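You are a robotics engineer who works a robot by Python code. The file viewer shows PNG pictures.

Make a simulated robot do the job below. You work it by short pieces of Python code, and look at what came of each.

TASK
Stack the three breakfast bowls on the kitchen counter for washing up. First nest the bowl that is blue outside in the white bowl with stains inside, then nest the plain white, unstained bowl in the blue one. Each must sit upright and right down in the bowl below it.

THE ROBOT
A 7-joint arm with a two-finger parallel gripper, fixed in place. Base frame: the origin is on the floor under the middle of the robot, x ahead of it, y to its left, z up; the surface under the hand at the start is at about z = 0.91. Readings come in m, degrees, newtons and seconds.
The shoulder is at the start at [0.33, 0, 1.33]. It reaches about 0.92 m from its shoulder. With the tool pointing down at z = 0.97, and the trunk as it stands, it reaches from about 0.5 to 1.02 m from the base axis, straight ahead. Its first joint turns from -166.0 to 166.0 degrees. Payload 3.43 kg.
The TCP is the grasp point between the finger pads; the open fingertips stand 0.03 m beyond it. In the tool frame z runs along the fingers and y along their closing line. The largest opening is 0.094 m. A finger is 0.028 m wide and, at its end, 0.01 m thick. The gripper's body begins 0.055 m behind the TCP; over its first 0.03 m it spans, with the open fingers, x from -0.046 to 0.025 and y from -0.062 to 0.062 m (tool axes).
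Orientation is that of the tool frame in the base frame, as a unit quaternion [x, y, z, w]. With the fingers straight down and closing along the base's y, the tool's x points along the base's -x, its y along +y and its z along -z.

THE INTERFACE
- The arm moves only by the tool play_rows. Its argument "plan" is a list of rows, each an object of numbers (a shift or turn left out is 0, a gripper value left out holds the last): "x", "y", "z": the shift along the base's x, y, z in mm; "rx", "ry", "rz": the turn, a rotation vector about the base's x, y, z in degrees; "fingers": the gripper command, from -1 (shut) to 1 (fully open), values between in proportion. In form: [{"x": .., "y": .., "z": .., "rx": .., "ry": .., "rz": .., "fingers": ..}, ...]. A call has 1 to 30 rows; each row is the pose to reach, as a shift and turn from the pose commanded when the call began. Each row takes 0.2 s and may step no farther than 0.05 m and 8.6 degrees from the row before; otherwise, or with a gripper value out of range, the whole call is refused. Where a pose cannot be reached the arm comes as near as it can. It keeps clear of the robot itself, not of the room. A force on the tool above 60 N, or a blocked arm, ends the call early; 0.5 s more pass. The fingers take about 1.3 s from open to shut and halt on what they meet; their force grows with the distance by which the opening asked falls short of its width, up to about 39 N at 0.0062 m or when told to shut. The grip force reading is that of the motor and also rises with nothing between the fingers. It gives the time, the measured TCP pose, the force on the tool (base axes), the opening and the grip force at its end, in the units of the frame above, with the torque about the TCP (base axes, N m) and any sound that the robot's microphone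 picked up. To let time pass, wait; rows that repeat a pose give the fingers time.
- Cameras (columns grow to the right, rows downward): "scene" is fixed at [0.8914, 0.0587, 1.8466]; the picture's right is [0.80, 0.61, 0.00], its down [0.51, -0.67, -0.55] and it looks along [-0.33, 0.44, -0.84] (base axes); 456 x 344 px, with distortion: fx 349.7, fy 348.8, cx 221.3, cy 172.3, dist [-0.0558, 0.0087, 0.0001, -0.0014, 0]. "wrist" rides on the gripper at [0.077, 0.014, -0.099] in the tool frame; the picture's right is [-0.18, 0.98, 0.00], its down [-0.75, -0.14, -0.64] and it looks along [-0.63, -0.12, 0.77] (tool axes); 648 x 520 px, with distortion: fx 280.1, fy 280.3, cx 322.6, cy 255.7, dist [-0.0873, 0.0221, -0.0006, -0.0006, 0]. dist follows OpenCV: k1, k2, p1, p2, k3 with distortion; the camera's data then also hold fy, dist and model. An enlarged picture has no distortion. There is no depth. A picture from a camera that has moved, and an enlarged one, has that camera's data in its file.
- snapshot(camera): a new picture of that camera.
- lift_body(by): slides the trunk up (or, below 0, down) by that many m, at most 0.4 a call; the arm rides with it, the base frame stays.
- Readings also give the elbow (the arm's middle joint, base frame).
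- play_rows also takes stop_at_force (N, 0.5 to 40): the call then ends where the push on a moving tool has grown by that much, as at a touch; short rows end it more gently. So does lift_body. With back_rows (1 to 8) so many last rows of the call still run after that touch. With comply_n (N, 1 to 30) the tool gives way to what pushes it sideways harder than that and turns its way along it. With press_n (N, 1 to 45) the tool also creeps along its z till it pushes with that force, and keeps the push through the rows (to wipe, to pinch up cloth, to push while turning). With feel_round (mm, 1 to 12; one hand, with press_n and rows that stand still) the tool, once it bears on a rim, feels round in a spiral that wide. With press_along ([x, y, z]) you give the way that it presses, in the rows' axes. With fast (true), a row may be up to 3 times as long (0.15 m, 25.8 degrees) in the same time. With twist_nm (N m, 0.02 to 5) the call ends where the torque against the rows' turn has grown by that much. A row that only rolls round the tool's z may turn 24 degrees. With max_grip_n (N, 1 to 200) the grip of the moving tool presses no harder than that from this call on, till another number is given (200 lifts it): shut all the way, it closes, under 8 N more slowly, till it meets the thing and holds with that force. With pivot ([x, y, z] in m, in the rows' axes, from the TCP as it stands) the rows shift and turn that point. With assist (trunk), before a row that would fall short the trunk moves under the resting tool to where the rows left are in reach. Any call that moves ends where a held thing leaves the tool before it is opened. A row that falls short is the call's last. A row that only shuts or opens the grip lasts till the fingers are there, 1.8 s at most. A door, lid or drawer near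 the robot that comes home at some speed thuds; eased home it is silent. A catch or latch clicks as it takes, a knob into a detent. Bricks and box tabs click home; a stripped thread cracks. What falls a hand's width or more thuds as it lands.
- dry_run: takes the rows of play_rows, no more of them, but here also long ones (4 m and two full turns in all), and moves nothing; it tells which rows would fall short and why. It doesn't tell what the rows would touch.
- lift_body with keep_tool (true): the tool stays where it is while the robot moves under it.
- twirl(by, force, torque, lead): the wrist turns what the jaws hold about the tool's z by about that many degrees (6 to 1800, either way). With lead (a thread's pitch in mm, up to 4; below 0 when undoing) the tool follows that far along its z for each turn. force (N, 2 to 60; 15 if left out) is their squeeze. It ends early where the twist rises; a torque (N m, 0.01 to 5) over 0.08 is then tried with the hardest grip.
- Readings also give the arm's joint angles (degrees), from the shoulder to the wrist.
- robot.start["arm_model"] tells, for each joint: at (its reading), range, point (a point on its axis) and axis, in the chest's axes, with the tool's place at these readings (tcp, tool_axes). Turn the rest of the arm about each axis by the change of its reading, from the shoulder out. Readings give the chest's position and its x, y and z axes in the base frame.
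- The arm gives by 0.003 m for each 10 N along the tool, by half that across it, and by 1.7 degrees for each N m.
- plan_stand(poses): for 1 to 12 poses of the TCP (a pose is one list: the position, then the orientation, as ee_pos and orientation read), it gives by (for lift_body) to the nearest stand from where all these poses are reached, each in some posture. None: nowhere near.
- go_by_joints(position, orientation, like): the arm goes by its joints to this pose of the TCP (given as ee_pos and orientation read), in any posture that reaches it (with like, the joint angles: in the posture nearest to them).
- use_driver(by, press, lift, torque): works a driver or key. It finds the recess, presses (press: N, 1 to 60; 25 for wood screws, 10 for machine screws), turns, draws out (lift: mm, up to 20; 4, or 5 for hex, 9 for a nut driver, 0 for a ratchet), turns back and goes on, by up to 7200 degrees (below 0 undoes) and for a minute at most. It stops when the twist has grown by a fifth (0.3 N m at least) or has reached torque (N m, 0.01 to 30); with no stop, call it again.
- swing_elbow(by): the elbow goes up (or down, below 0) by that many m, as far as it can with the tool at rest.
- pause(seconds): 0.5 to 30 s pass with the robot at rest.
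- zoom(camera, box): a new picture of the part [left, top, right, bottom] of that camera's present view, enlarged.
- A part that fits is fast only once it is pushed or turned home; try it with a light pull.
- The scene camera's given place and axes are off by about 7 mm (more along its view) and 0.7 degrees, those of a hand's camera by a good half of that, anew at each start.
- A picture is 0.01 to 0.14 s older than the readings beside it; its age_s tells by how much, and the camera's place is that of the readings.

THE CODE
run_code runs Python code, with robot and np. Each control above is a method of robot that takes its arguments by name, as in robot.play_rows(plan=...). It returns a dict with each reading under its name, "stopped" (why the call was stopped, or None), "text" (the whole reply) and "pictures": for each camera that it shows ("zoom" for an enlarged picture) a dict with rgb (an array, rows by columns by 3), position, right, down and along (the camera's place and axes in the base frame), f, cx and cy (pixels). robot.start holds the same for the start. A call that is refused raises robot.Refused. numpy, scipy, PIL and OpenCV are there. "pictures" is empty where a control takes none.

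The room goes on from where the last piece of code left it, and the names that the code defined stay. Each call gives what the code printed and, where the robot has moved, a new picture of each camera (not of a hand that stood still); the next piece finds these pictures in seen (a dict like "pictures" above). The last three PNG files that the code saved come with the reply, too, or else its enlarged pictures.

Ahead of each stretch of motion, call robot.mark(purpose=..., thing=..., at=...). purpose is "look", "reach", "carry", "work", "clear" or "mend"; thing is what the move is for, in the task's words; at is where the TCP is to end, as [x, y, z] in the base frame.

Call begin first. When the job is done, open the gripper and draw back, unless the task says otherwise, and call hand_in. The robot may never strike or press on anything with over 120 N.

Request:
begin()

```text
The code runs in /workdir/runs/start0.
time_s: 0.0
ee_pos: [0.3934, 0.5256, 1.242]
orientation: [0.0, 1.0, 0.0, 0.0]
ft_force: [0.5, -1.1, 0.4]
moment: [0.0, 0.0, 0.0]
finger_gap: 0.0941
finger_force: 0.0
joint angles: [-123.3, 87.3, 66.9, 80.8, -83.3, -112.2, 44.4]
elbow: [0.1556, 0.3306, 1.3285]
trunk travel left (down, up): [-0.525, 0.085]
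chest position: [0.3295, 0.0006, 1.3292]
chest axes: [[1.0, 0.0, -0.0001], [0.0, 1.0, -0.0002], [0.0001, 0.0002, 1.0]]
at 0 s; pictures: scene, wrist
```

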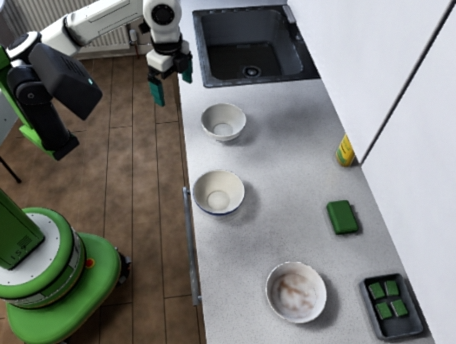

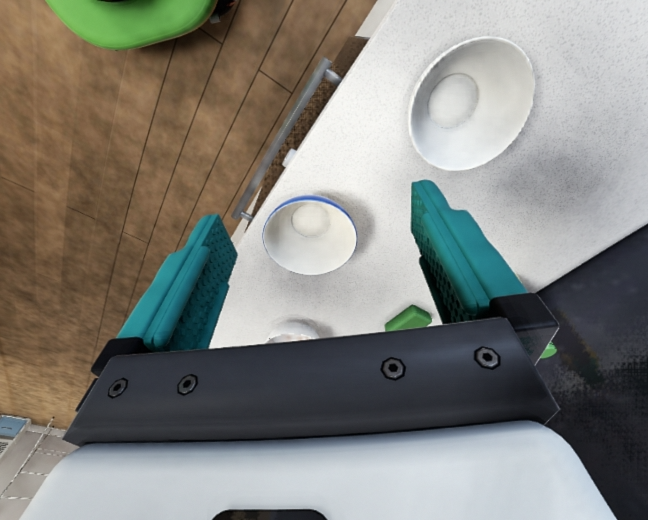

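```python
from PIL import Image
import cv2
print(robot.start.keys())
for k,v in robot.start['pictures'].items():
    print(k,{a:b for a,b in v.items() if a!='rgb'})
print(robot.start['arm_model'])
Z={}
for n,b in dict(plain=[190,90,260,155],blue=[183,160,253,225],stain=[255,250,335,330]).items():
    r=robot.zoom(camera='scene',box=b)
    Z[n]=r['pictures']['zoom']
    print(n,{a:b for a,b in Z[n].items() if a!='rgb'},Z[n]['rgb'].shape)
    Image.fromarray(Z[n]['rgb']).save(n+'.png')
```

```text
dict_keys(['stopped', 'text', 'time_s', 'ee_pos', 'orientation', 'ft_force', 'moment', 'finger_gap', 'finger_force', 'joint angles', 'elbow', 'trunk travel left (down, up)', 'chest position', 'chest axes', 'pictures', 'arm_model'])
scene {'position': array([0.8914, 0.0587, 1.8466]), 'right': array([0.7959, 0.6054, 0.    ]), 'down': array([ 0.5062, -0.6655, -0.5485]), 'along': array([-0.3321,  0.4366, -0.8361]), 'f': 349.7, 'cx': 221.3, 'cy': 172.3, 'fy': 348.8, 'dist': array([-0.0558,  0.0087,  0.0001, -0.0014,  0.    ]), 'model': 'radial', 'age_s': 0.128}
wrist {'position': array([0.3151, 0.5385, 1.339 ]), 'right': array([0.1847, 0.9828, 0.0017]), 'down': array([ 0.7525, -0.1426,  0.6431]), 'along': array([ 0.6323, -0.1175, -0.7658]), 'f': 280.1, 'cx': 322.6, 'cy': 255.7, 'fy': 280.3, 'dist': array([-0.0873,  0.0221, -0.0006, -0.0006,  0.    ]), 'model': 'radial', 'age_s': 0.122}
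{'at': [-123.3, 87.28, 66.94, 80.8, -83.25, -112.22, 44.39], 'range': [[-164.0, 164.0], [-66.0, 124.0], [-147.0, 147.0], [2.0, 147.0], [-164.0, 164.0], [-115.0, 115.0], [-172.0, 172.0]], 'point': [[-0.0001, -0.0003, 0.1002], [-0.0001, -0.0002, 0.0002], [-0.0611, 0.0927, -0.005], [-0.175, 0.3291, -0.0026], [-0.1303, 0.425, 0.0332], [0.0629, 0.5236, 0.1179], [0.063, 0.5236, 0.0479]], 'axis': [[0.0001, 0.0002, -1.0], [0.8359, 0.549, 0.0001], [-0.5483, 0.8349, -0.0473], [0.3514, 0.1787, -0.919], [0.6615, 0.6473, 0.3788], [0.6993, -0.7149, 0.0005], [0.0009, 0.0002, -1.0]], 'slides': [False, False, False, False, False, False, False], 'tcp': [0.0631, 0.5237, -0.0871], 'tool_axes': [[-1.0, 0.0004, -0.0009], [0.0004, 1.0, 0.0002], [0.0009, 0.0002, -1.0]]}
plain {'position': array([0.8914, 0.0587, 1.8466]), 'right': array([0.7959, 0.6054, 0.    ]), 'down': array([ 0.5062, -0.6655, -0.5485]), 'along': array([-0.3321,  0.4366, -0.8361]), 'f': 1850.3, 'cx': 207.8, 'cy': 438.4, 'age_s': 0.128} (347, 456, 3)
blue {'position': array([0.8914, 0.0587, 1.8466]), 'right': array([0.7959, 0.6054, 0.    ]), 'down': array([ 0.5062, -0.6655, -0.5485]), 'along': array([-0.3321,  0.4366, -0.8361]), 'f': 1857.7, 'cx': 245.2, 'cy': 65.6, 'age_s': 0.128} (347, 456, 3)
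stain {'position': array([0.8914, 0.0587, 1.8466]), 'right': array([0.7959, 0.6054, 0.    ]), 'down': array([ 0.5062, -0.6655, -0.5485]), 'along': array([-0.3321,  0.4366, -0.8361]), 'f': 1465.1, 'cx': -85.9, 'cy': -327.6, 'age_s': 0.128} (347, 456, 3)
at 0 s; pictures: plain.png, blue.png, stain.png
```

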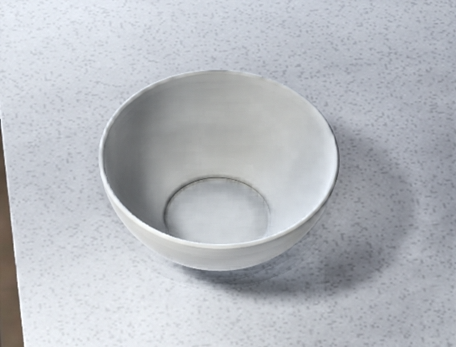

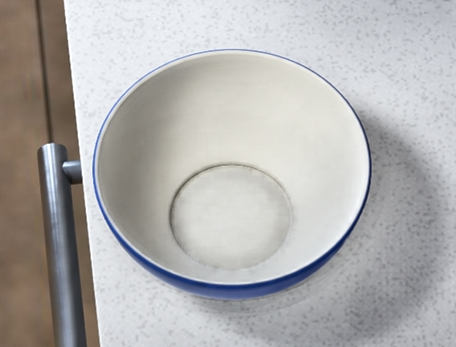

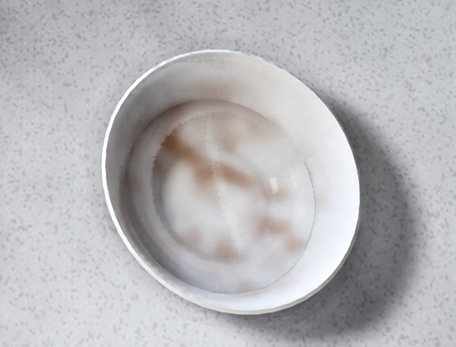

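```python
W={}
for n,b in dict(plain=[395,25,550,185],blue=[250,180,370,290],stain=[250,295,350,365]).items():
    r=robot.zoom(camera='wrist',box=b)
    W[n]=r['pictures']['zoom']
    print(n,{a:b for a,b in W[n].items() if a!='rgb'},W[n]['rgb'].shape)
    Image.fromarray(W[n]['rgb']).save('w'+n+'.png')
```

```text
plain {'position': array([0.3151, 0.5385, 1.339 ]), 'right': array([0.1847, 0.9828, 0.0017]), 'down': array([ 0.7525, -0.1426,  0.6431]), 'along': array([ 0.6323, -0.1175, -0.7658]), 'f': 810.4, 'cx': -141.1, 'cy': 726.2, 'age_s': 0.122} (520, 648, 3)
blue {'position': array([0.3151, 0.5385, 1.339 ]), 'right': array([0.1847, 0.9828, 0.0017]), 'down': array([ 0.7525, -0.1426,  0.6431]), 'along': array([ 0.6323, -0.1175, -0.7658]), 'f': 1311.1, 'cx': 383.6, 'cy': 357.8, 'age_s': 0.122} (520, 648, 3)
stain {'position': array([0.3151, 0.5385, 1.339 ]), 'right': array([0.1847, 0.9828, 0.0017]), 'down': array([ 0.7525, -0.1426,  0.6431]), 'along': array([ 0.6323, -0.1175, -0.7658]), 'f': 1783.0, 'cx': 470.5, 'cy': -220.1, 'age_s': 0.122} (520, 648, 3)
at 0 s; pictures: wplain.png, wblue.png, wstain.png
```

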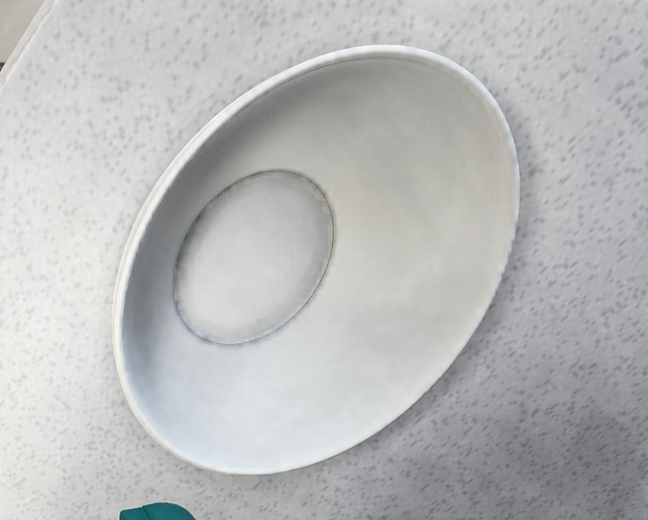

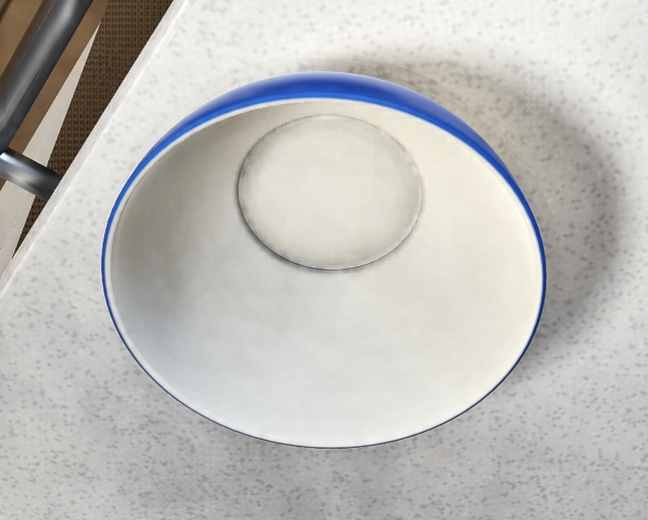

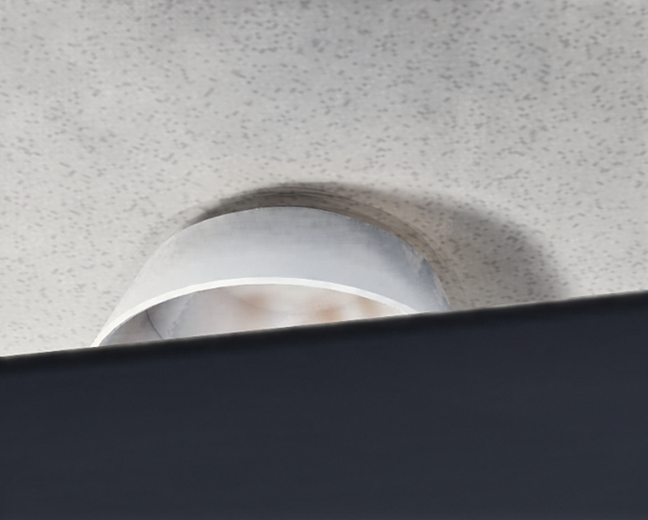

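```python
from scipy.optimize import least_squares
from scipy.spatial.transform import Rotation as Rot
def proj(c,P):
    P=np.atleast_2d(P)-c['position']
    x=P@c['right'];y=P@c['down'];z=P@c['along']
    x=x/z;y=y/z
    if 'dist' in c:
        k1,k2,p1,p2,k3=c['dist'];r2=x*x+y*y
        s=1+k1*r2+k2*r2*r2
        x,y=x*s+2*p1*x*y+p2*(r2+2*x*x),y*s+p1*(r2+2*y*y)+2*p2*x*y
    return np.c_[c['cx']+c['f']*x,c['cy']+c.get('fy',c['f'])*y]
def rays(c,uv):
    uv=np.atleast_2d(np.array(uv,float))
    if 'dist' in c:
        K=np.array([[c['f'],0,c['cx']],[0,c['fy'],c['cy']],[0,0,1]])
        n=cv2.undistortPoints(uv.reshape(-1,1,2),K,np.array(c['dist'])).reshape(-1,2)
    else: n=(uv-[c['cx'],c['cy']])/c['f']
    return n[:,:1]*c['right']+n[:,1:]*c['down']+c['along']
def onz(c,uv,z):
    d=rays(c,uv); return c['position']+d*((z-c['position'][2])/d[:,2])[:,None]
def circ(P):
    A=np.c_[2*P[:,:2],np.ones(len(P))];s=np.linalg.lstsq(A,(P[:,:2]**2).sum(1),rcond=None)[0]
    r=np.sqrt(s[2]+s[0]**2+s[1]**2);return s[0],s[1],r,np.std(np.hypot(P[:,0]-s[0],P[:,1]-s[1])-r)
pts={
 'plain':[(Z['plain'],[(99,160),(220,70),(339,165),(220,246),(130,102),(305,98),(130,218),(305,221)]),
          (W['plain'],[(380,44),(520,195),(250,475),(113,325),(200,130),(440,380),(470,72),(150,437)])],
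 'blue':[(Z['blue'],[(93,170),(232,49),(372,165),(232,287),(135,83),(330,82),(135,252),(330,252)]),
         (W['blue'],[(102,265),(547,275),(330,449),(325,95),(170,395),(480,397),(160,155),(490,160)])],
 'stain':[(Z['stain'],[(102,165),(215,49),(360,200),(250,314),(140,78),(320,103),(140,265),(325,282)]),
          (W['stain'],[(97,343),(130,311),(190,286),(270,277),(350,287),(420,310)])]}
for n,v in pts.items():
    for z in (0.96,0.97,0.98,0.99,1.0):
        print(n,z,[np.round(circ(onz(c,p,z)),4) for c,p in v])
```

```text
plain 0.96 [array([0.4148, 0.6975, 0.0753, 0.0009]), array([4.282e-01, 7.098e-01, 8.030e-02, 6.000e-04])]
plain 0.97 [array([0.4202, 0.6903, 0.0745, 0.0009]), array([4.252e-01, 7.052e-01, 7.820e-02, 5.000e-04])]
plain 0.98 [array([0.4255, 0.6831, 0.0736, 0.0009]), array([4.223e-01, 7.007e-01, 7.610e-02, 5.000e-04])]
plain 0.99 [array([0.4309, 0.6759, 0.0728, 0.0009]), array([4.193e-01, 6.962e-01, 7.390e-02, 5.000e-04])]
plain 1.0 [array([0.4363, 0.6687, 0.0719, 0.0009]), array([4.163e-01, 6.917e-01, 7.180e-02, 5.000e-04])]
blue 0.96 [array([5.726e-01, 4.664e-01, 7.630e-02, 5.000e-04]), array([0.593 , 0.4653, 0.0791, 0.0007])]
blue 0.97 [array([5.762e-01, 4.618e-01, 7.540e-02, 4.000e-04]), array([0.5857, 0.4672, 0.0771, 0.0007])]
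blue 0.98 [array([5.798e-01, 4.572e-01, 7.460e-02, 4.000e-04]), array([0.5784, 0.4692, 0.075 , 0.0007])]
blue 0.99 [array([5.834e-01, 4.526e-01, 7.370e-02, 4.000e-04]), array([0.571 , 0.4711, 0.0729, 0.0007])]
blue 1.0 [array([5.87e-01, 4.48e-01, 7.28e-02, 4.00e-04]), array([0.5637, 0.473 , 0.0708, 0.0006])]
stain 0.96 [array([9.027e-01, 3.512e-01, 7.560e-02, 7.000e-04]), array([9.217e-01, 3.515e-01, 7.730e-02, 5.000e-04])]
stain 0.97 [array([9.026e-01, 3.479e-01, 7.470e-02, 7.000e-04]), array([9.057e-01, 3.565e-01, 7.530e-02, 4.000e-04])]
stain 0.98 [array([9.025e-01, 3.446e-01, 7.390e-02, 7.000e-04]), array([8.897e-01, 3.614e-01, 7.330e-02, 4.000e-04])]
stain 0.99 [array([9.024e-01, 3.413e-01, 7.300e-02, 7.000e-04]), array([8.737e-01, 3.663e-01, 7.120e-02, 4.000e-04])]
stain 1.0 [array([9.022e-01, 3.380e-01, 7.220e-02, 7.000e-04]), array([8.577e-01, 3.713e-01, 6.920e-02, 4.000e-04])]
at 0 s; pictures: none, as the robot has not moved
```

```python
a=robot.zoom(camera='scene',box=[228,0,456,172])['pictures']['zoom'];Image.fromarray(a['rgb']).save('a.png')
b=robot.zoom(camera='scene',box=[0,0,228,172])['pictures']['zoom'];Image.fromarray(b['rgb']).save('b.png')
c=robot.zoom(camera='scene',box=[125,10,215,115])['pictures']['zoom'];Image.fromarray(c['rgb']).save('c.png')
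S0=robot.start['pictures']['scene'];W0=robot.start['pictures']['wrist']
for z in (0.91,1.35,1.4,1.45,1.5):
    p=onz(S0,[(320,78),(362,165),(430,340)],z);print(z,np.round(p,3).tolist(),np.round(p[:,:2]@[0.8,0.6],3))
p=onz(S0,[(179,110),(205,340)],0.91);print(p,p[:,:2]@[0.8,0.6])
```

```text
0.91 [[0.559, 1.138, 0.91], [0.87, 0.85, 0.91], [1.239, 0.464, 0.91]] [1.13  1.206 1.27 ]
1.35 [[0.715, 0.631, 1.35], [0.88, 0.478, 1.35], [1.076, 0.274, 1.35]] [0.951 0.991 1.025]
1.4 [[0.733, 0.573, 1.4], [0.881, 0.436, 1.4], [1.057, 0.252, 1.4]] [0.93  0.967 0.997]
1.45 [[0.751, 0.516, 1.45], [0.882, 0.394, 1.45], [1.039, 0.23, 1.45]] [0.91  0.942 0.969]
1.5 [[0.769, 0.458, 1.5], [0.883, 0.352, 1.5], [1.02, 0.209, 1.5]] [0.89  0.918 0.941]
[[0.23244031 0.67097607 0.91      ]
 [0.78703506 0.13017293 0.91      ]] [0.58853789 0.70773181]
at 0 s; pictures: a.png, b.png, c.png
```

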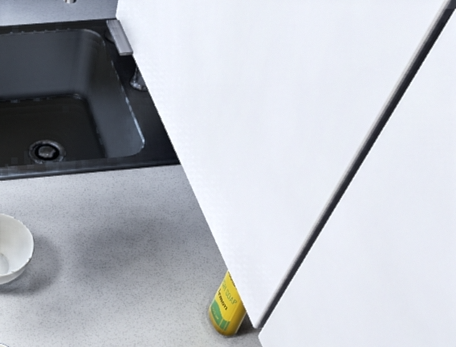

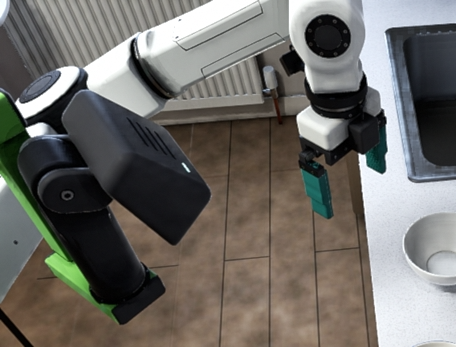

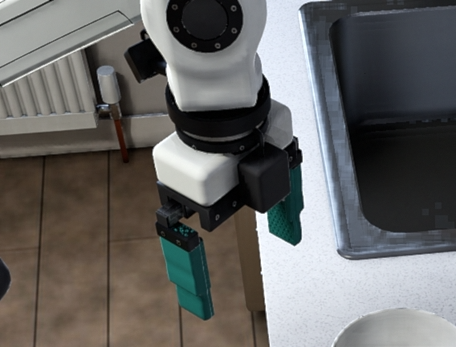

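```python
def up(c,name,k=2,box=None,ov=None):
    im=c['rgb']; 
    if box is None: box=[0,0,im.shape[1],im.shape[0]]
    im=im[box[1]:box[3],box[0]:box[2]]
    im=cv2.resize(im,None,fx=k,fy=k,interpolation=cv2.INTER_CUBIC).copy()
    if ov is not None:
        for P,col in ov:
            for u,v in P:
                cv2.circle(im,(int(round((u-box[0]+.5)*k-.5)),int(round((v-box[1]+.5)*k-.5))),1,col,-1)
    Image.fromarray(im).save(name)
up(Z['plain'],'a.png',3,[80,50,380,300]);up(Z['blue'],'b.png',3,[80,40,390,320]);up(Z['stain'],'c.png',3,[85,35,385,330])
```

```text
at 0 s; pictures: a.png, b.png, c.png
```

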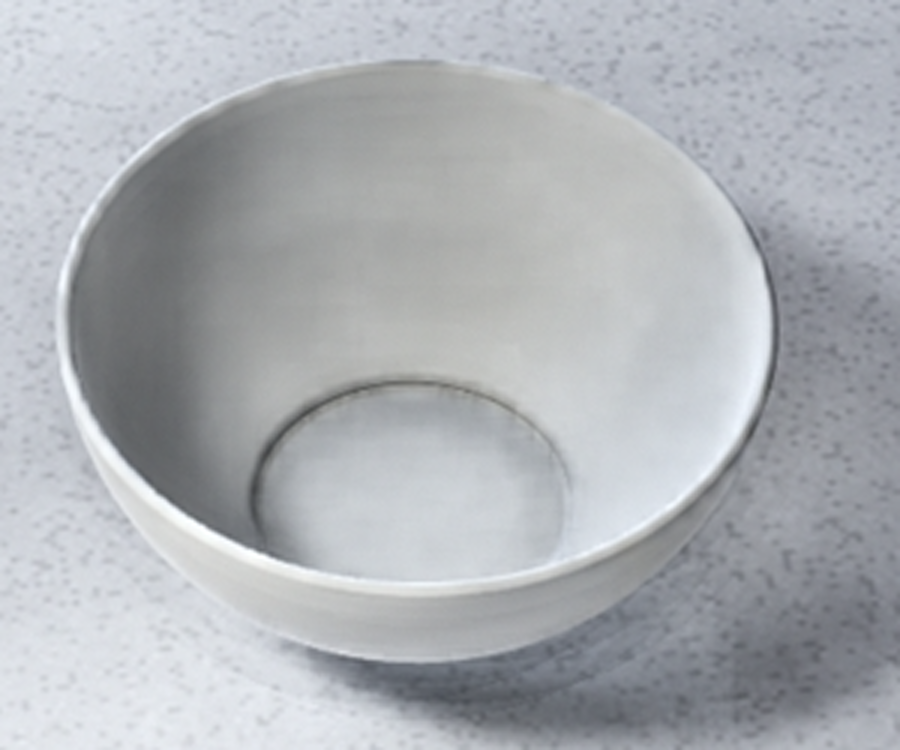

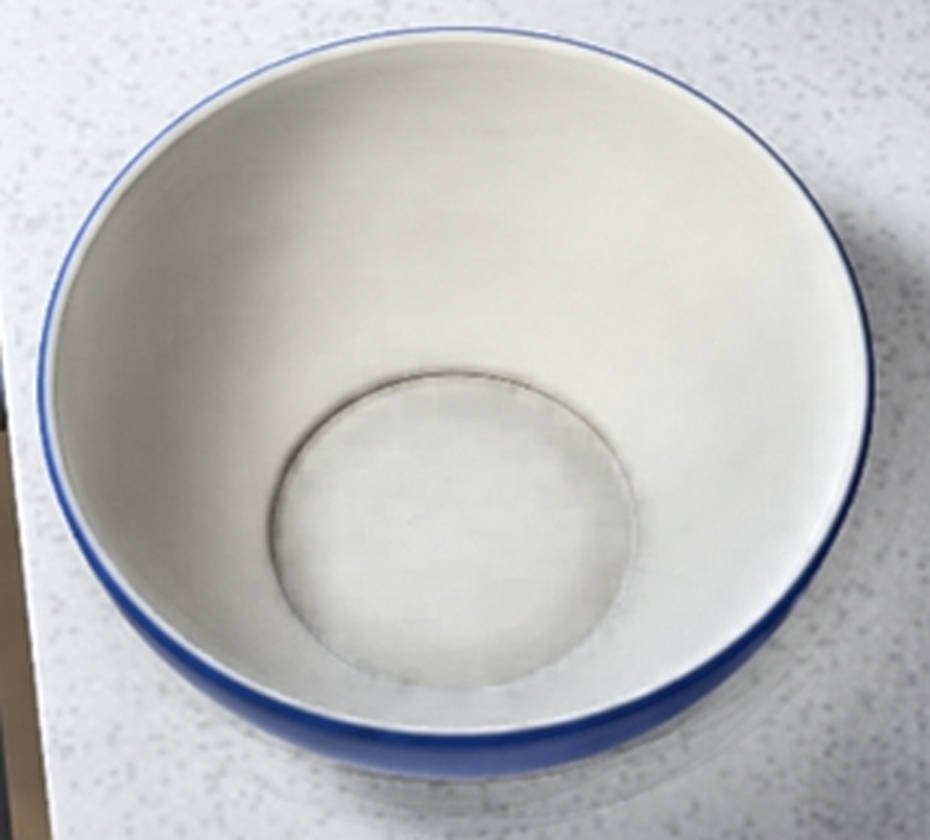

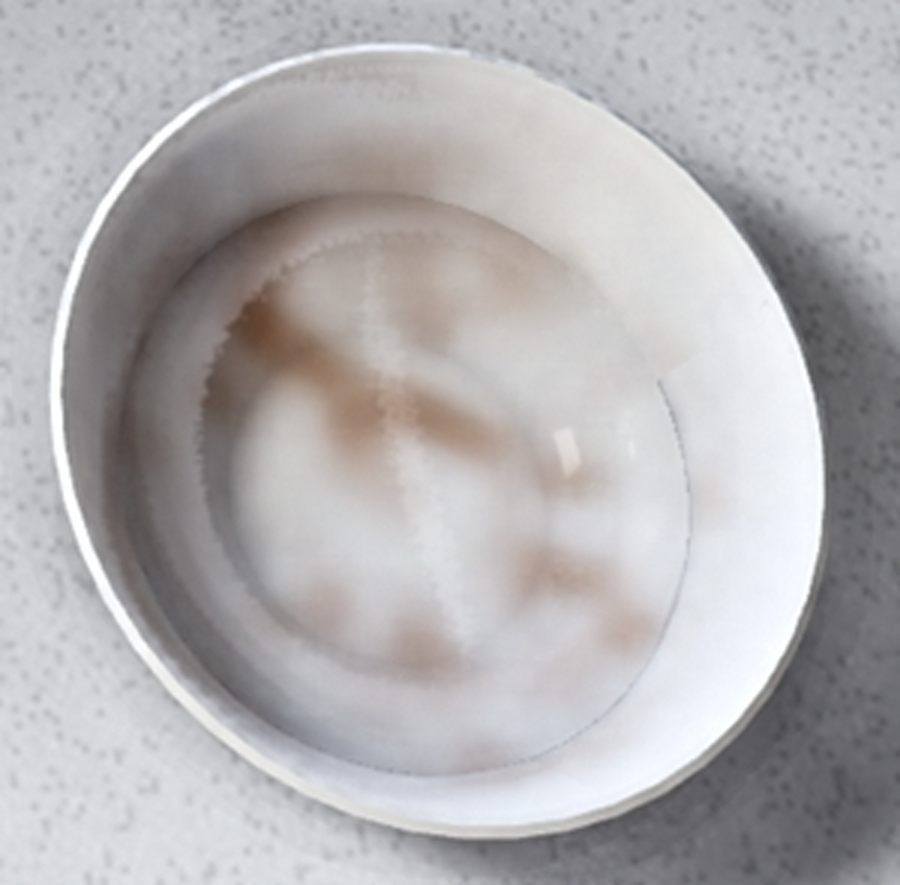

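```python
def U(p,k,o): return (np.array(p,float)+.5)/k-.5+np.array(o)
D={}
D['plain']=dict(
 rim=U([(58,320),(85,218),(150,143),(250,88),(420,59),(560,84),(680,149),(750,228),(778,325)],3,(80,50)),
 inn=U([(110,447),(200,524),(300,567),(420,583),(540,569),(650,518),(730,445)],3,(80,50)),
 sil=U([(85,445),(130,520),(200,588),(280,635),(350,655),(420,662),(500,650),(600,613),(680,552),(740,465)],3,(80,50)),
 floor=U([(253,505),(275,443),(330,399),(410,382),(490,398),(550,445),(570,505)],3,(80,50)))
D['blue']=dict(
 rim=U([(38,380),(70,252),(150,141),(280,58),(455,26),(620,52),(760,138),(845,255),(875,380)],3,(80,40)),
 inn=U([(100,555),(200,655),(320,714),(450,732),(580,714),(700,657),(810,552)],3,(80,40)),
 sil=U([(75,550),(130,627),(200,690),(300,748),(380,772),(450,778),(540,768),(640,730),(740,660),(820,570)],3,(80,40)),
 floor=U([(272,535),(295,455),(360,395),(450,373),(550,397),(615,455),(635,535),(600,625),(450,690),(310,628)],3,(80,40)))
D['stain']=dict(
 rim=U([(51,390),(75,250),(150,138),(260,67),(390,43),(530,68),(660,146),(770,275),(825,470),(70,530),(150,675),(270,778)],3,(85,35)),
 floor=U([(125,420),(170,290),(250,215),(360,193),(480,215),(660,380),(690,510),(650,670),(560,745),(420,775),(280,735)],3,(85,35)))
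zr=0.977
for n,d in D.items():
    c=Z[n];x,y,r,e=circ(onz(c,d['rim'],zr));print(n,'rim',np.round([x,y,r,e],4))
    if 'inn' in d:
        P=onz(c,d['inn'],zr);print(' inn r',np.round(np.hypot(P[:,0]-x,P[:,1]-y),4))
    best=min((np.hypot(*(np.array(circ(onz(c,d['floor'],z))[:2])-[x,y])),z) for z in np.arange(0.89,0.97,0.0005))
    print(' floor',np.round(best,4),np.round(circ(onz(c,d['floor'],best[1])),4))
    if 'sil' in d:
        for dz in range(0,70,5):
            P=onz(c,d['sil'],zr-dz/1000);rr=np.hypot(P[:,0]-x,P[:,1]-y)
            print('  ',dz,np.round(rr.min()*1000,1),np.round(rr*1000,1))
```

```text
plain rim [4.237e-01 6.841e-01 7.510e-02 4.000e-04]
 inn r [0.0714 0.07   0.0699 0.07   0.0709 0.0712 0.0727]
 floor [5.00e-04 9.19e-01] [4.234e-01 6.838e-01 3.430e-02 1.000e-04]
   0 75.7 [75.7 79.  83.5 87.7 89.5 90.2 88.8 86.  81.7 76.9]
   5 74.2 [74.2 76.4 80.2 84.  85.5 86.3 84.9 82.5 78.9 75.2]
   10 72.9 [72.9 74.  76.9 80.2 81.6 82.3 81.  79.  76.2 73.7]
   15 71.8 [71.9 71.8 73.7 76.5 77.7 78.3 77.1 75.6 73.6 72.4]
   20 69.7 [71.1 69.7 70.6 72.8 73.8 74.4 73.3 72.3 71.1 71.4]
   25 67.7 [70.6 67.9 67.7 69.2 69.9 70.4 69.4 69.  68.8 70.6]
   30 64.8 [70.3 66.2 64.8 65.6 66.  66.4 65.6 65.8 66.7 70.1]
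   35 61.8 [70.3 64.8 62.1 62.  62.1 62.4 61.8 62.7 64.8 69.8]
   40 58.1 [70.6 63.7 59.5 58.6 58.2 58.5 58.1 59.7 63.1 69.8]
   45 54.3 [71.1 62.8 57.1 55.1 54.4 54.5 54.3 56.9 61.6 70. ]
   50 50.5 [71.9 62.1 54.9 51.8 50.5 50.5 50.6 54.2 60.4 70.5]
   55 46.6 [72.9 61.8 52.9 48.6 46.7 46.6 47.  51.7 59.4 71.3]
   60 42.6 [74.1 61.7 51.2 45.5 42.9 42.6 43.4 49.4 58.7 72.3]
   65 38.6 [75.6 61.9 49.7 42.5 39.2 38.6 39.8 47.3 58.4 73.5]
blue rim [5.786e-01 4.579e-01 7.530e-02 2.000e-04]
 inn r [0.0731 0.0725 0.0726 0.0722 0.072  0.0718 0.0727]
 floor [8.000e-04 9.185e-01] [5.781e-01 4.573e-01 3.420e-02 2.000e-04]
   0 76.0 [76.5 76.9 77.9 79.8 80.8 81.  80.4 78.6 76.6 76. ]
   5 74.8 [75.6 75.5 76.  77.6 78.4 78.5 78.  76.4 74.8 74.9]
   10 73.1 [74.8 74.1 74.1 75.3 76.  76.1 75.6 74.2 73.1 73.8]
   15 71.4 [74.2 72.8 72.3 73.1 73.6 73.6 73.2 72.  71.4 72.9]
   20 69.8 [73.6 71.5 70.5 70.9 71.2 71.2 70.8 69.9 69.8 72. ]
   25 67.8 [73.1 70.4 68.8 68.6 68.9 68.7 68.4 67.8 68.2 71.3]
   30 65.6 [72.7 69.3 67.1 66.5 66.5 66.3 66.  65.6 66.7 70.6]
   35 63.6 [72.4 68.3 65.5 64.3 64.1 63.8 63.6 63.6 65.3 70.1]
   40 61.3 [72.2 67.4 63.9 62.2 61.7 61.4 61.3 61.5 63.9 69.6]
   45 58.9 [72.1 66.5 62.5 60.1 59.4 58.9 58.9 59.5 62.7 69.2]
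   50 56.5 [72.1 65.8 61.  58.  57.  56.5 56.5 57.5 61.5 69. ]
   55 54.0 [72.3 65.2 59.7 55.9 54.6 54.  54.2 55.6 60.4 68.8]
   60 51.6 [72.5 64.7 58.4 53.9 52.3 51.6 51.8 53.7 59.3 68.8]
   65 49.1 [72.8 64.3 57.3 52.  50.  49.1 49.5 51.9 58.4 68.8]
stain rim [9.024e-01 3.462e-01 7.470e-02 3.000e-04]
 floor [9.00e-04 9.39e-01] [9.033e-01 3.461e-01 5.690e-02 6.000e-04]
at 0 s; pictures: none, as the robot has not moved
```

```python
def pose(r): return np.array(r['ee_pos']),Rot.from_quat(r['orientation'])
p0,R0=pose(robot.start)
def tips(g):
    P=[]
    for s in (-1,1):
        for x in np.linspace(-.014,.014,8):
            P+= [[x,s*g/2,.03]]
        for z in np.linspace(0.0,.03,7):
            P+= [[.014,s*g/2,z],[-.014,s*g/2,z]]
        P+=[[.014,s*(g/2+.01),.03],[.014,s*(g/2+.005),.03]]
    return np.array(P)
T=p0+R0.apply(tips(0.0941))
fa=robot.zoom(camera='wrist',box=[160,195,270,305])['pictures']['zoom']
fb=robot.zoom(camera='wrist',box=[390,165,500,275])['pictures']['zoom']
up(fa,'a.png',1,None,[(proj(fa,T),(255,0,0))]);up(fb,'b.png',1,None,[(proj(fb,T),(255,0,0))])
up(c,'c.png',2,None,[(proj(c,T),(255,0,0))]) if False else None
cs=robot.zoom(camera='scene',box=[135,45,205,115])['pictures']['zoom'];up(cs,'c.png',2,None,[(proj(cs,T),(255,0,0))])
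Rdown=Rot.from_quat([0,1,0,0])
def graspR(yaw,tilt): return Rot.from_euler('z',yaw,degrees=True)*Rot.from_euler('x',tilt,degrees=True)*Rdown
def graspP(cen,yaw,tilt,depth,rw=0.0738):
    R=graspR(yaw,tilt);u=Rot.from_euler('z',yaw,degrees=True).apply([0,1,0])
    rim=np.array(cen)-u*rw
    return rim+R.apply([0,0,depth-0.03]),R
def row(p,R,pc,Rc,f=None):
    d=(p-pc)*1000;rv=(R*Rc.inv()).as_rotvec(degrees=True)
    o=dict(x=d[0],y=d[1],z=d[2],rx=rv[0],ry=rv[1],rz=rv[2])
    if f is not None:o['fingers']=f
    return {k:float(round(v,3)) for k,v in o.items()}
print(graspR(0,15).apply([0,0,1]))
for yaw in (0,-20,-40):
    seq=[graspP([.58,.467,1.05],yaw,15,.014),graspP([.58,.467,.977],yaw,15,.014),graspP([.58,.467,1.08],yaw,15,.014),graspP([.903,.355,1.08],yaw,15,.014),graspP([.903,.355,.99],yaw,15,.014),graspP([.903,.355,1.08],yaw,15,.014),graspP([.423,.70,1.06],yaw,15,.014),graspP([.423,.70,.977],yaw,15,.014)]
    print(yaw,robot.dry_run(plan=[row(p,R,p0,R0) for p,R in seq])['text'])
```

```text
[ 0.          0.25881905 -0.96592583]
0 every row is in reach
-20 every row is in reach
-40 every row is in reach
at 0 s; pictures: scene, wrist, a.png, b.png, c.png
```

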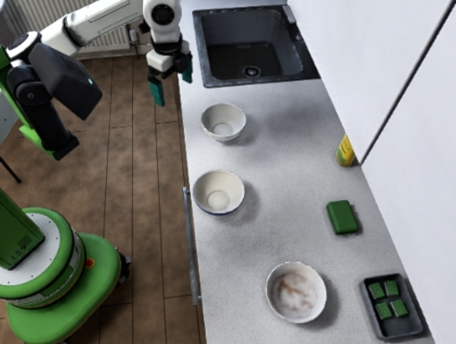

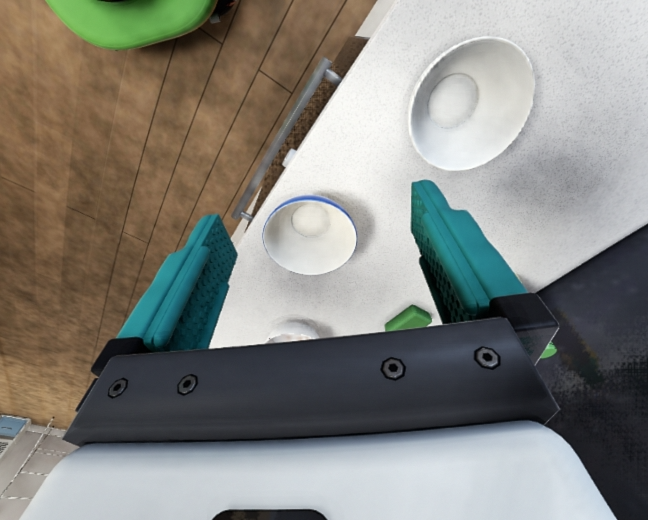

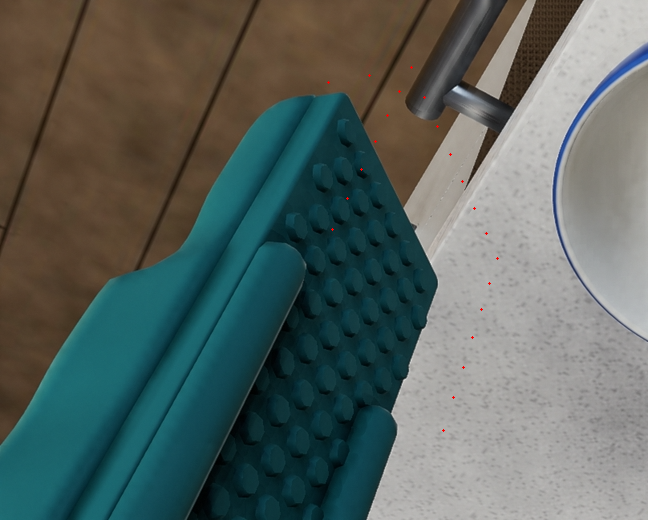

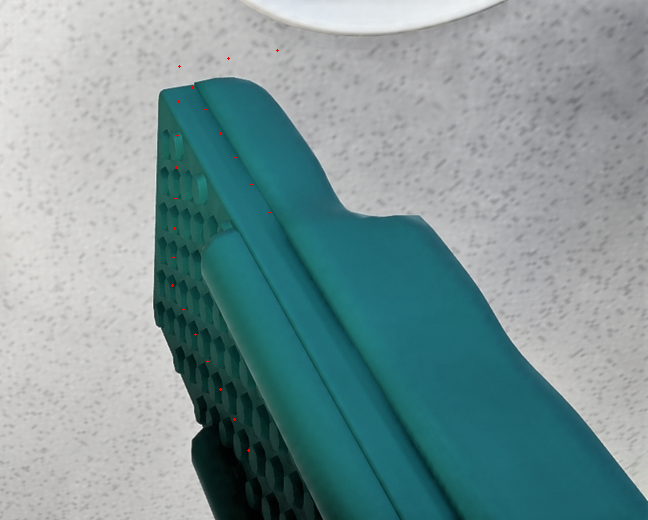

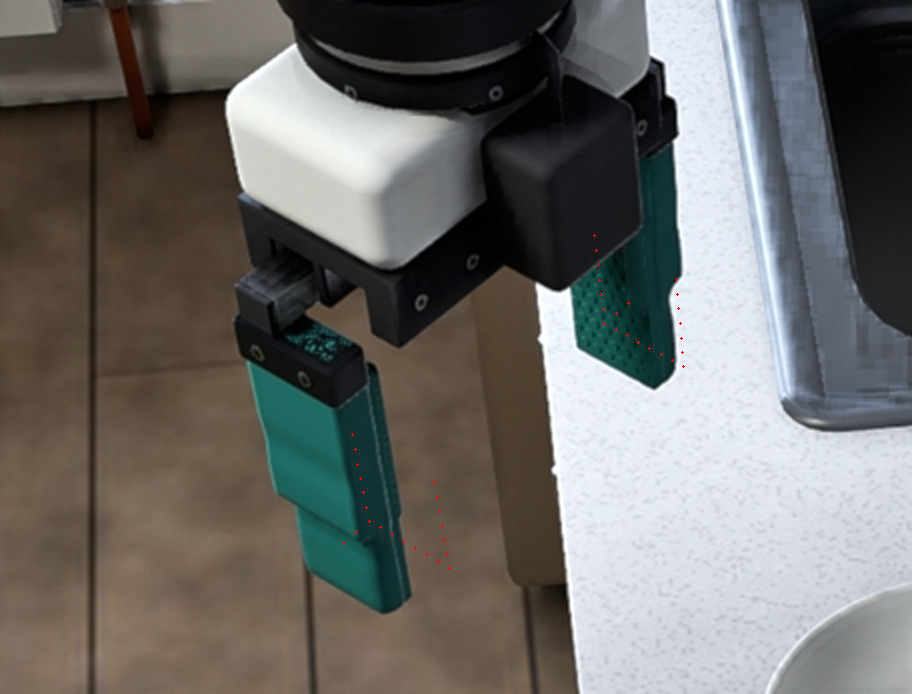

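```python
up(W['plain'],'a.png',2,[100,30,540,490]);up(W['blue'],'b.png',2,[90,60,560,460])
print({a:b for a,b in fa.items() if a in('f','cx','cy')},{a:b for a,b in cs.items() if a in('f','cx','cy')})
```

```text
{'f': 1283.8, 'cx': 829.1, 'cy': 286.5} {'f': 1699.1, 'cx': 478.9, 'cy': 626.3}
at 0 s; pictures: a.png, b.png
```

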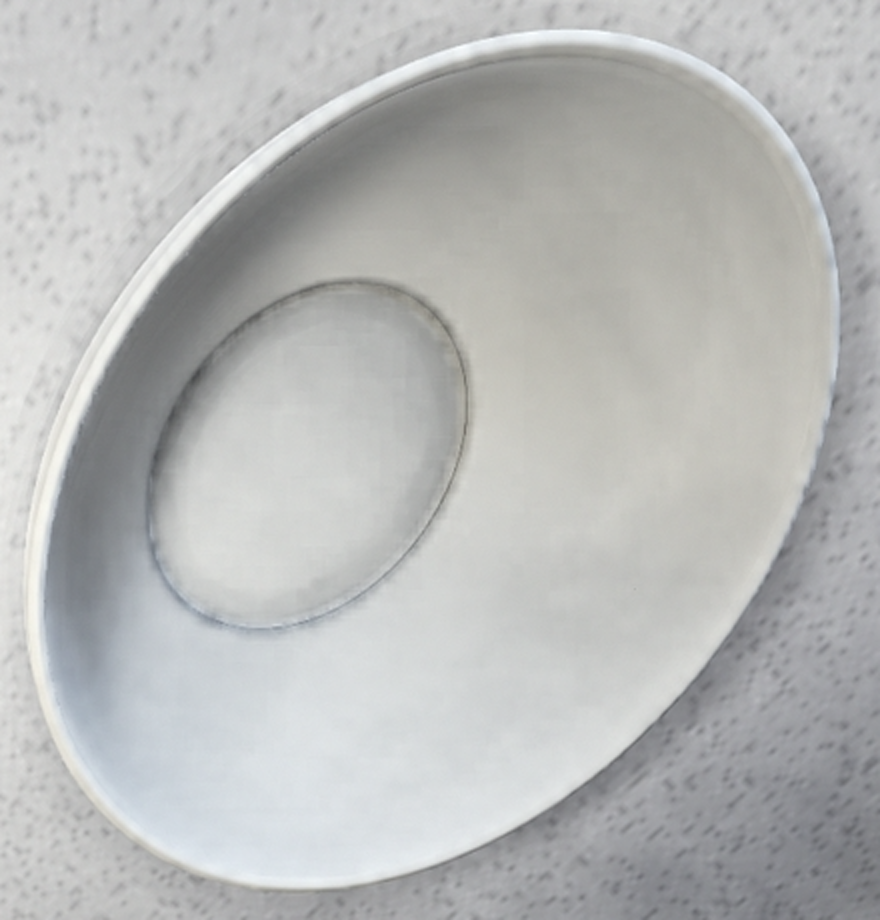

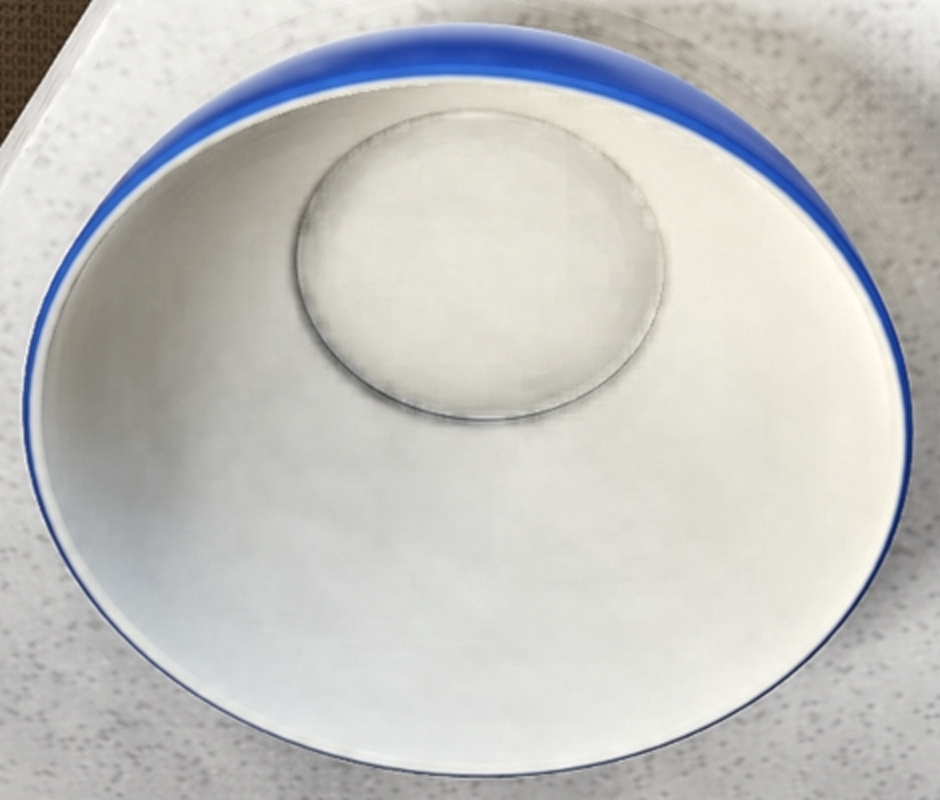

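```python
def corr(c,d):
    A=np.c_[c['right'],c['down'],c['along']]
    u,_,vt=np.linalg.svd(A);A=u@vt
    o=dict(c);o['position']=c['position']+A@d[:3]
    B=A@Rot.from_rotvec(d[3:]).as_matrix()
    o['right'],o['down'],o['along']=B.T
    return o
OBS=[] # (cam kind, picture, circle, points, sigma m)
for n in D:
    OBS.append(('s',Z[n],n,D[n]['rim'],.0005));OBS.append(('s',Z[n],n+'_f',D[n]['floor'],.0008))
OBS+=[('w',W['plain'],'plain',U([(570,29),(700,57),(790,138),(839,290),(815,460),(740,615),(620,755),(470,852),(310,890),(170,864),(70,770),(25,620),(300,118),(430,56)],2,(100,30)),.0005),
('w',W['plain'],'plain_f',U([(350,280),(430,310),(467,400),(445,500),(370,588),(265,628),(180,597),(149,505),(180,400),(260,311)],2,(100,30)),.0008),
('w',W['blue'],'blue',U([(22,400),(45,510),(120,636),(250,727),(470,778),(680,740),(820,648),(890,540),(913,430),(895,335),(45,297)],2,(90,60)),.0005),
('w',W['blue'],'blue_f',U([(297,260),(330,168),(400,122),(480,110),(570,130),(640,190),(664,265),(630,355),(560,405),(485,419),(400,402),(325,345)],2,(90,60)),.0008),
('w',W['stain'],'stain',np.array(pts['stain'][1][1],float),.0012)]
FOB=[('w',fa,p0,R0,.0941,(1,-1),(345,93)),('w',fa,p0,R0,.0941,(-1,-1),(437,283)),('w',fb,p0,R0,.0941,(1,1),(160,91)),('w',fb,p0,R0,.0941,(-1,1),(153,318)),
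('s',cs,p0,R0,.0941,(1,1),(288,173)),('s',cs,p0,R0,.0941,(-1,1),(327,194)),('s',cs,p0,R0,.0941,(-1,-1),(205,298))]
names=['plain','blue','stain']
def unpack(x):
    C={}
    for i,n in enumerate(names):
        b=x[15+6*i:21+6*i];C[n]=b[:4];C[n+'_f']=np.r_[b[:2],b[4:6]]
    return {'s':x[:6],'w':x[6:12]},x[12:15],C
def res(x):
    d,f,C=unpack(x);r=[]
    for k,c,n,p,s in OBS:
        P=onz(corr(c,d[k]),p,C[n][2]);r+=list((np.hypot(*(P[:,:2]-C[n][:2]).T)-C[n][3])/s)
    for k,c,p,R,g,(sx,sy),uv in FOB:
        P=p+R.apply([sx*(.014+f[0]),sy*(g/2+f[1]),.03+f[2]]);cc=corr(c,d[k])
        r+=list((proj(cc,P)[0]-uv)/c['f']*np.linalg.norm(P-cc['position'])/(.0005 if k=='w' else .0012))
    r+=list(d['s']/np.r_[.005,.005,.008,[np.radians(.5)]*3])+list(d['w']/np.r_[.003,.003,.004,[np.radians(.3)]*3])+list(f/[.001,.002,.001])
    return np.array(r)
x0=np.r_[np.zeros(15),.423,.69,.977,.075,.919,.034,.58,.46,.977,.075,.919,.034,.903,.35,.977,.075,.94,.057]
def solve():
    global X,DC,FF,C
    s=least_squares(res,x0,x_scale=.001,loss='soft_l1');X=s.x;DC,FF,C=unpack(X)
    sd=np.sqrt(np.diag(np.linalg.inv(s.jac.T@s.jac)))
    print('rms',np.sqrt(np.mean(s.fun**2)),'max',np.abs(s.fun).max())
    for k in DC:print(k,np.round(DC[k][:3]*1000,1),np.round(np.degrees(DC[k][3:]),2))
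    print('finger',np.round(FF*1000,1))
    for i,n in enumerate(names):print(n,np.round(X[15+6*i:21+6*i],4),np.round(sd[15+6*i:21+6*i]*1000,1))
    return s
np.set_printoptions(suppress=True,linewidth=160)
s=solve();print(np.round(s.fun[-29:],1))
```

```text
rms 0.579134595296779 max 1.8440293022244871
s [0.5 0.8 1.1] [ 0.53  0.55 -0.23]
w [ 4.7 -3.4  4.4] [ 0.04  0.07 -0.36]
finger [-0.1  1.1 -0.4]
plain [0.4222 0.705  0.973  0.0759 0.9149 0.0346] [1.2 1.9 3.4 0.8 3.9 0.4]
blue [0.5794 0.474  0.9735 0.0759 0.9144 0.0346] [1.9 1.2 2.8 0.7 3.3 0.3]
stain [0.9063 0.3629 0.9657 0.0762 0.9281 0.0579] [4.5 2.6 3.3 0.7 4.1 0.6]
[-0.3  0.   0.3  0.5 -0.1  0.1  0.2 -1.1 -0.1  0.2  0.   0.5  0.6 -0.4  0.1  0.2  0.1  1.1  1.1 -0.5  1.6 -1.1  1.1  0.1  0.2 -1.2 -0.1  0.5 -0.4]
at 0 s; pictures: none, as the robot has not moved
```

```python
from scipy.spatial.transform import Slerp
pc,Rc=p0.copy(),R0
def bez(P,t):
    P=[np.array(p,float) for p in P]
    while len(P)>1:P=[a*(1-t)+b*t for a,b in zip(P[:-1],P[1:])]
    return P[0]
def path(ctrl,R1,f0=None,f1=None,vmax=.042,amax=7.5,nmin=3,rs=(0,1),fs=(0,1)):
    ts=np.linspace(0,1,400);Q=np.array([bez([pc]+list(ctrl),t) for t in ts])
    L=np.r_[0,np.cumsum(np.linalg.norm(np.diff(Q,axis=0),axis=1))]
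    sl=Slerp([0,1],Rot.concatenate([Rc,R1]))
    for n in range(nmin,31):
        t=np.arange(0,n+1)/n;s=.25*t+.75*(3*t*t-2*t**3)
        P=np.c_[[np.interp(s*L[-1],L,Q[:,i]) for i in range(3)]].T
        a=np.clip((s-rs[0])/(rs[1]-rs[0]),0,1);Rs=sl(a)
        if np.linalg.norm(np.diff(P,axis=0),axis=1).max()<=vmax and np.degrees((Rs[1:]*Rs[:-1].inv()).magnitude()).max()<=amax:break
    b=np.clip((s-fs[0])/(fs[1]-fs[0]),0,1)
    return [row(P[i],Rs[i],pc,Rc,None if f1 is None else f0+(f1-f0)*b[i]) for i in range(1,n+1)]
def play(rows,**k):
    global pc,Rc,last
    last=robot.play_rows(plan=rows,**k);print(last['text'])
    if last['stopped'] is None:
        r=rows[-1];pc=pc+np.array([r.get(a,0) for a in 'xyz'])/1000
        Rc=Rot.from_rotvec([r.get(a,0) for a in('rx','ry','rz')],degrees=True)*Rc
    else: pc,Rc=pose(last)
    return last
YAW,TILT=-40,15
g,Rg=graspP(C['blue'][:3],YAW,TILT,.015,.074)
pre=g-Rg.apply([0,0,.06])
rows=path([pre-Rg.apply([0,0,.08]),pre],Rg,1,-.15)
print(g,pre,len(rows),robot.dry_run(plan=rows)['text'])
robot.mark(purpose='reach',thing='bowl that is blue outside',at=[float(v) for v in g])
r1=play(rows);print(pc)
```

```text
[0.52930701 0.4143402  0.98796852] [0.51932506 0.40244418 1.04592407] 9 every row is in reach
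time_s: 2.4
ee_pos: [0.5195, 0.4015, 1.047]
orientation: [0.341, 0.931, 0.122, 0.043]
ft_force: [-0.3, -0.3, 0.8]
moment: [-0.02, -0.03, -0.02]
finger_gap: 0.04
finger_force: 0.1
joint angles: [-124.1, 77.7, 92.8, 112.4, -68.2, -80.6, 51.3]
elbow: [0.1572, 0.323, 1.2512]
joints allow a turn about the tool's z of: [130.0, -250.0]
trunk travel left (down, up): [-0.525, 0.085]
chest position: [0.3302, 0.0003, 1.3309]
chest axes: [[1.0, 0.0, -0.0001], [0.0, 1.0, -0.0002], [0.0001, 0.0002, 1.0]]
[0.519325 0.402444 1.045924]
at 2 s; pictures: scene, wrist
```

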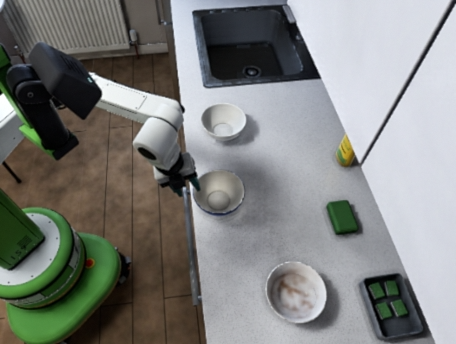

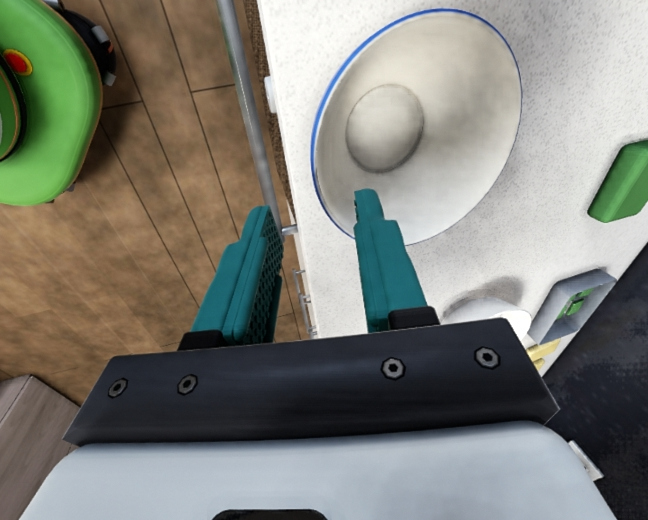

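```python
def ring(c,n=120):
    t=np.linspace(0,2*np.pi,n,endpoint=False);return np.c_[c[0]+c[3]*np.cos(t),c[1]+c[3]*np.sin(t),np.full(n,c[2])]
def zoom(cam,box): return robot.zoom(camera=cam,box=box)['pictures']['zoom']
p1,R1=pose(r1)
w1=zoom('wrist',[300,0,535,255]);w1f=zoom('wrist',[230,170,410,300]);w1s=zoom('wrist',[430,270,545,350])
cc=corr(w1,DC['w'])
up(w1,'a.png',2,None,[(proj(cc,ring(C['blue'])),(255,0,0)),(proj(cc,ring(C['blue_f'],60)),(255,0,0))])
up(w1f,'b.png',2,None,[(proj(corr(w1f,DC['w']),p1+R1.apply(tips(.0422))),(255,0,0))])
up(w1s,'c.png',1,None,[(proj(corr(w1s,DC['w']),ring(C['stain'])),(255,0,0))])
```

```text
at 2 s; pictures: a.png, b.png, c.png
```

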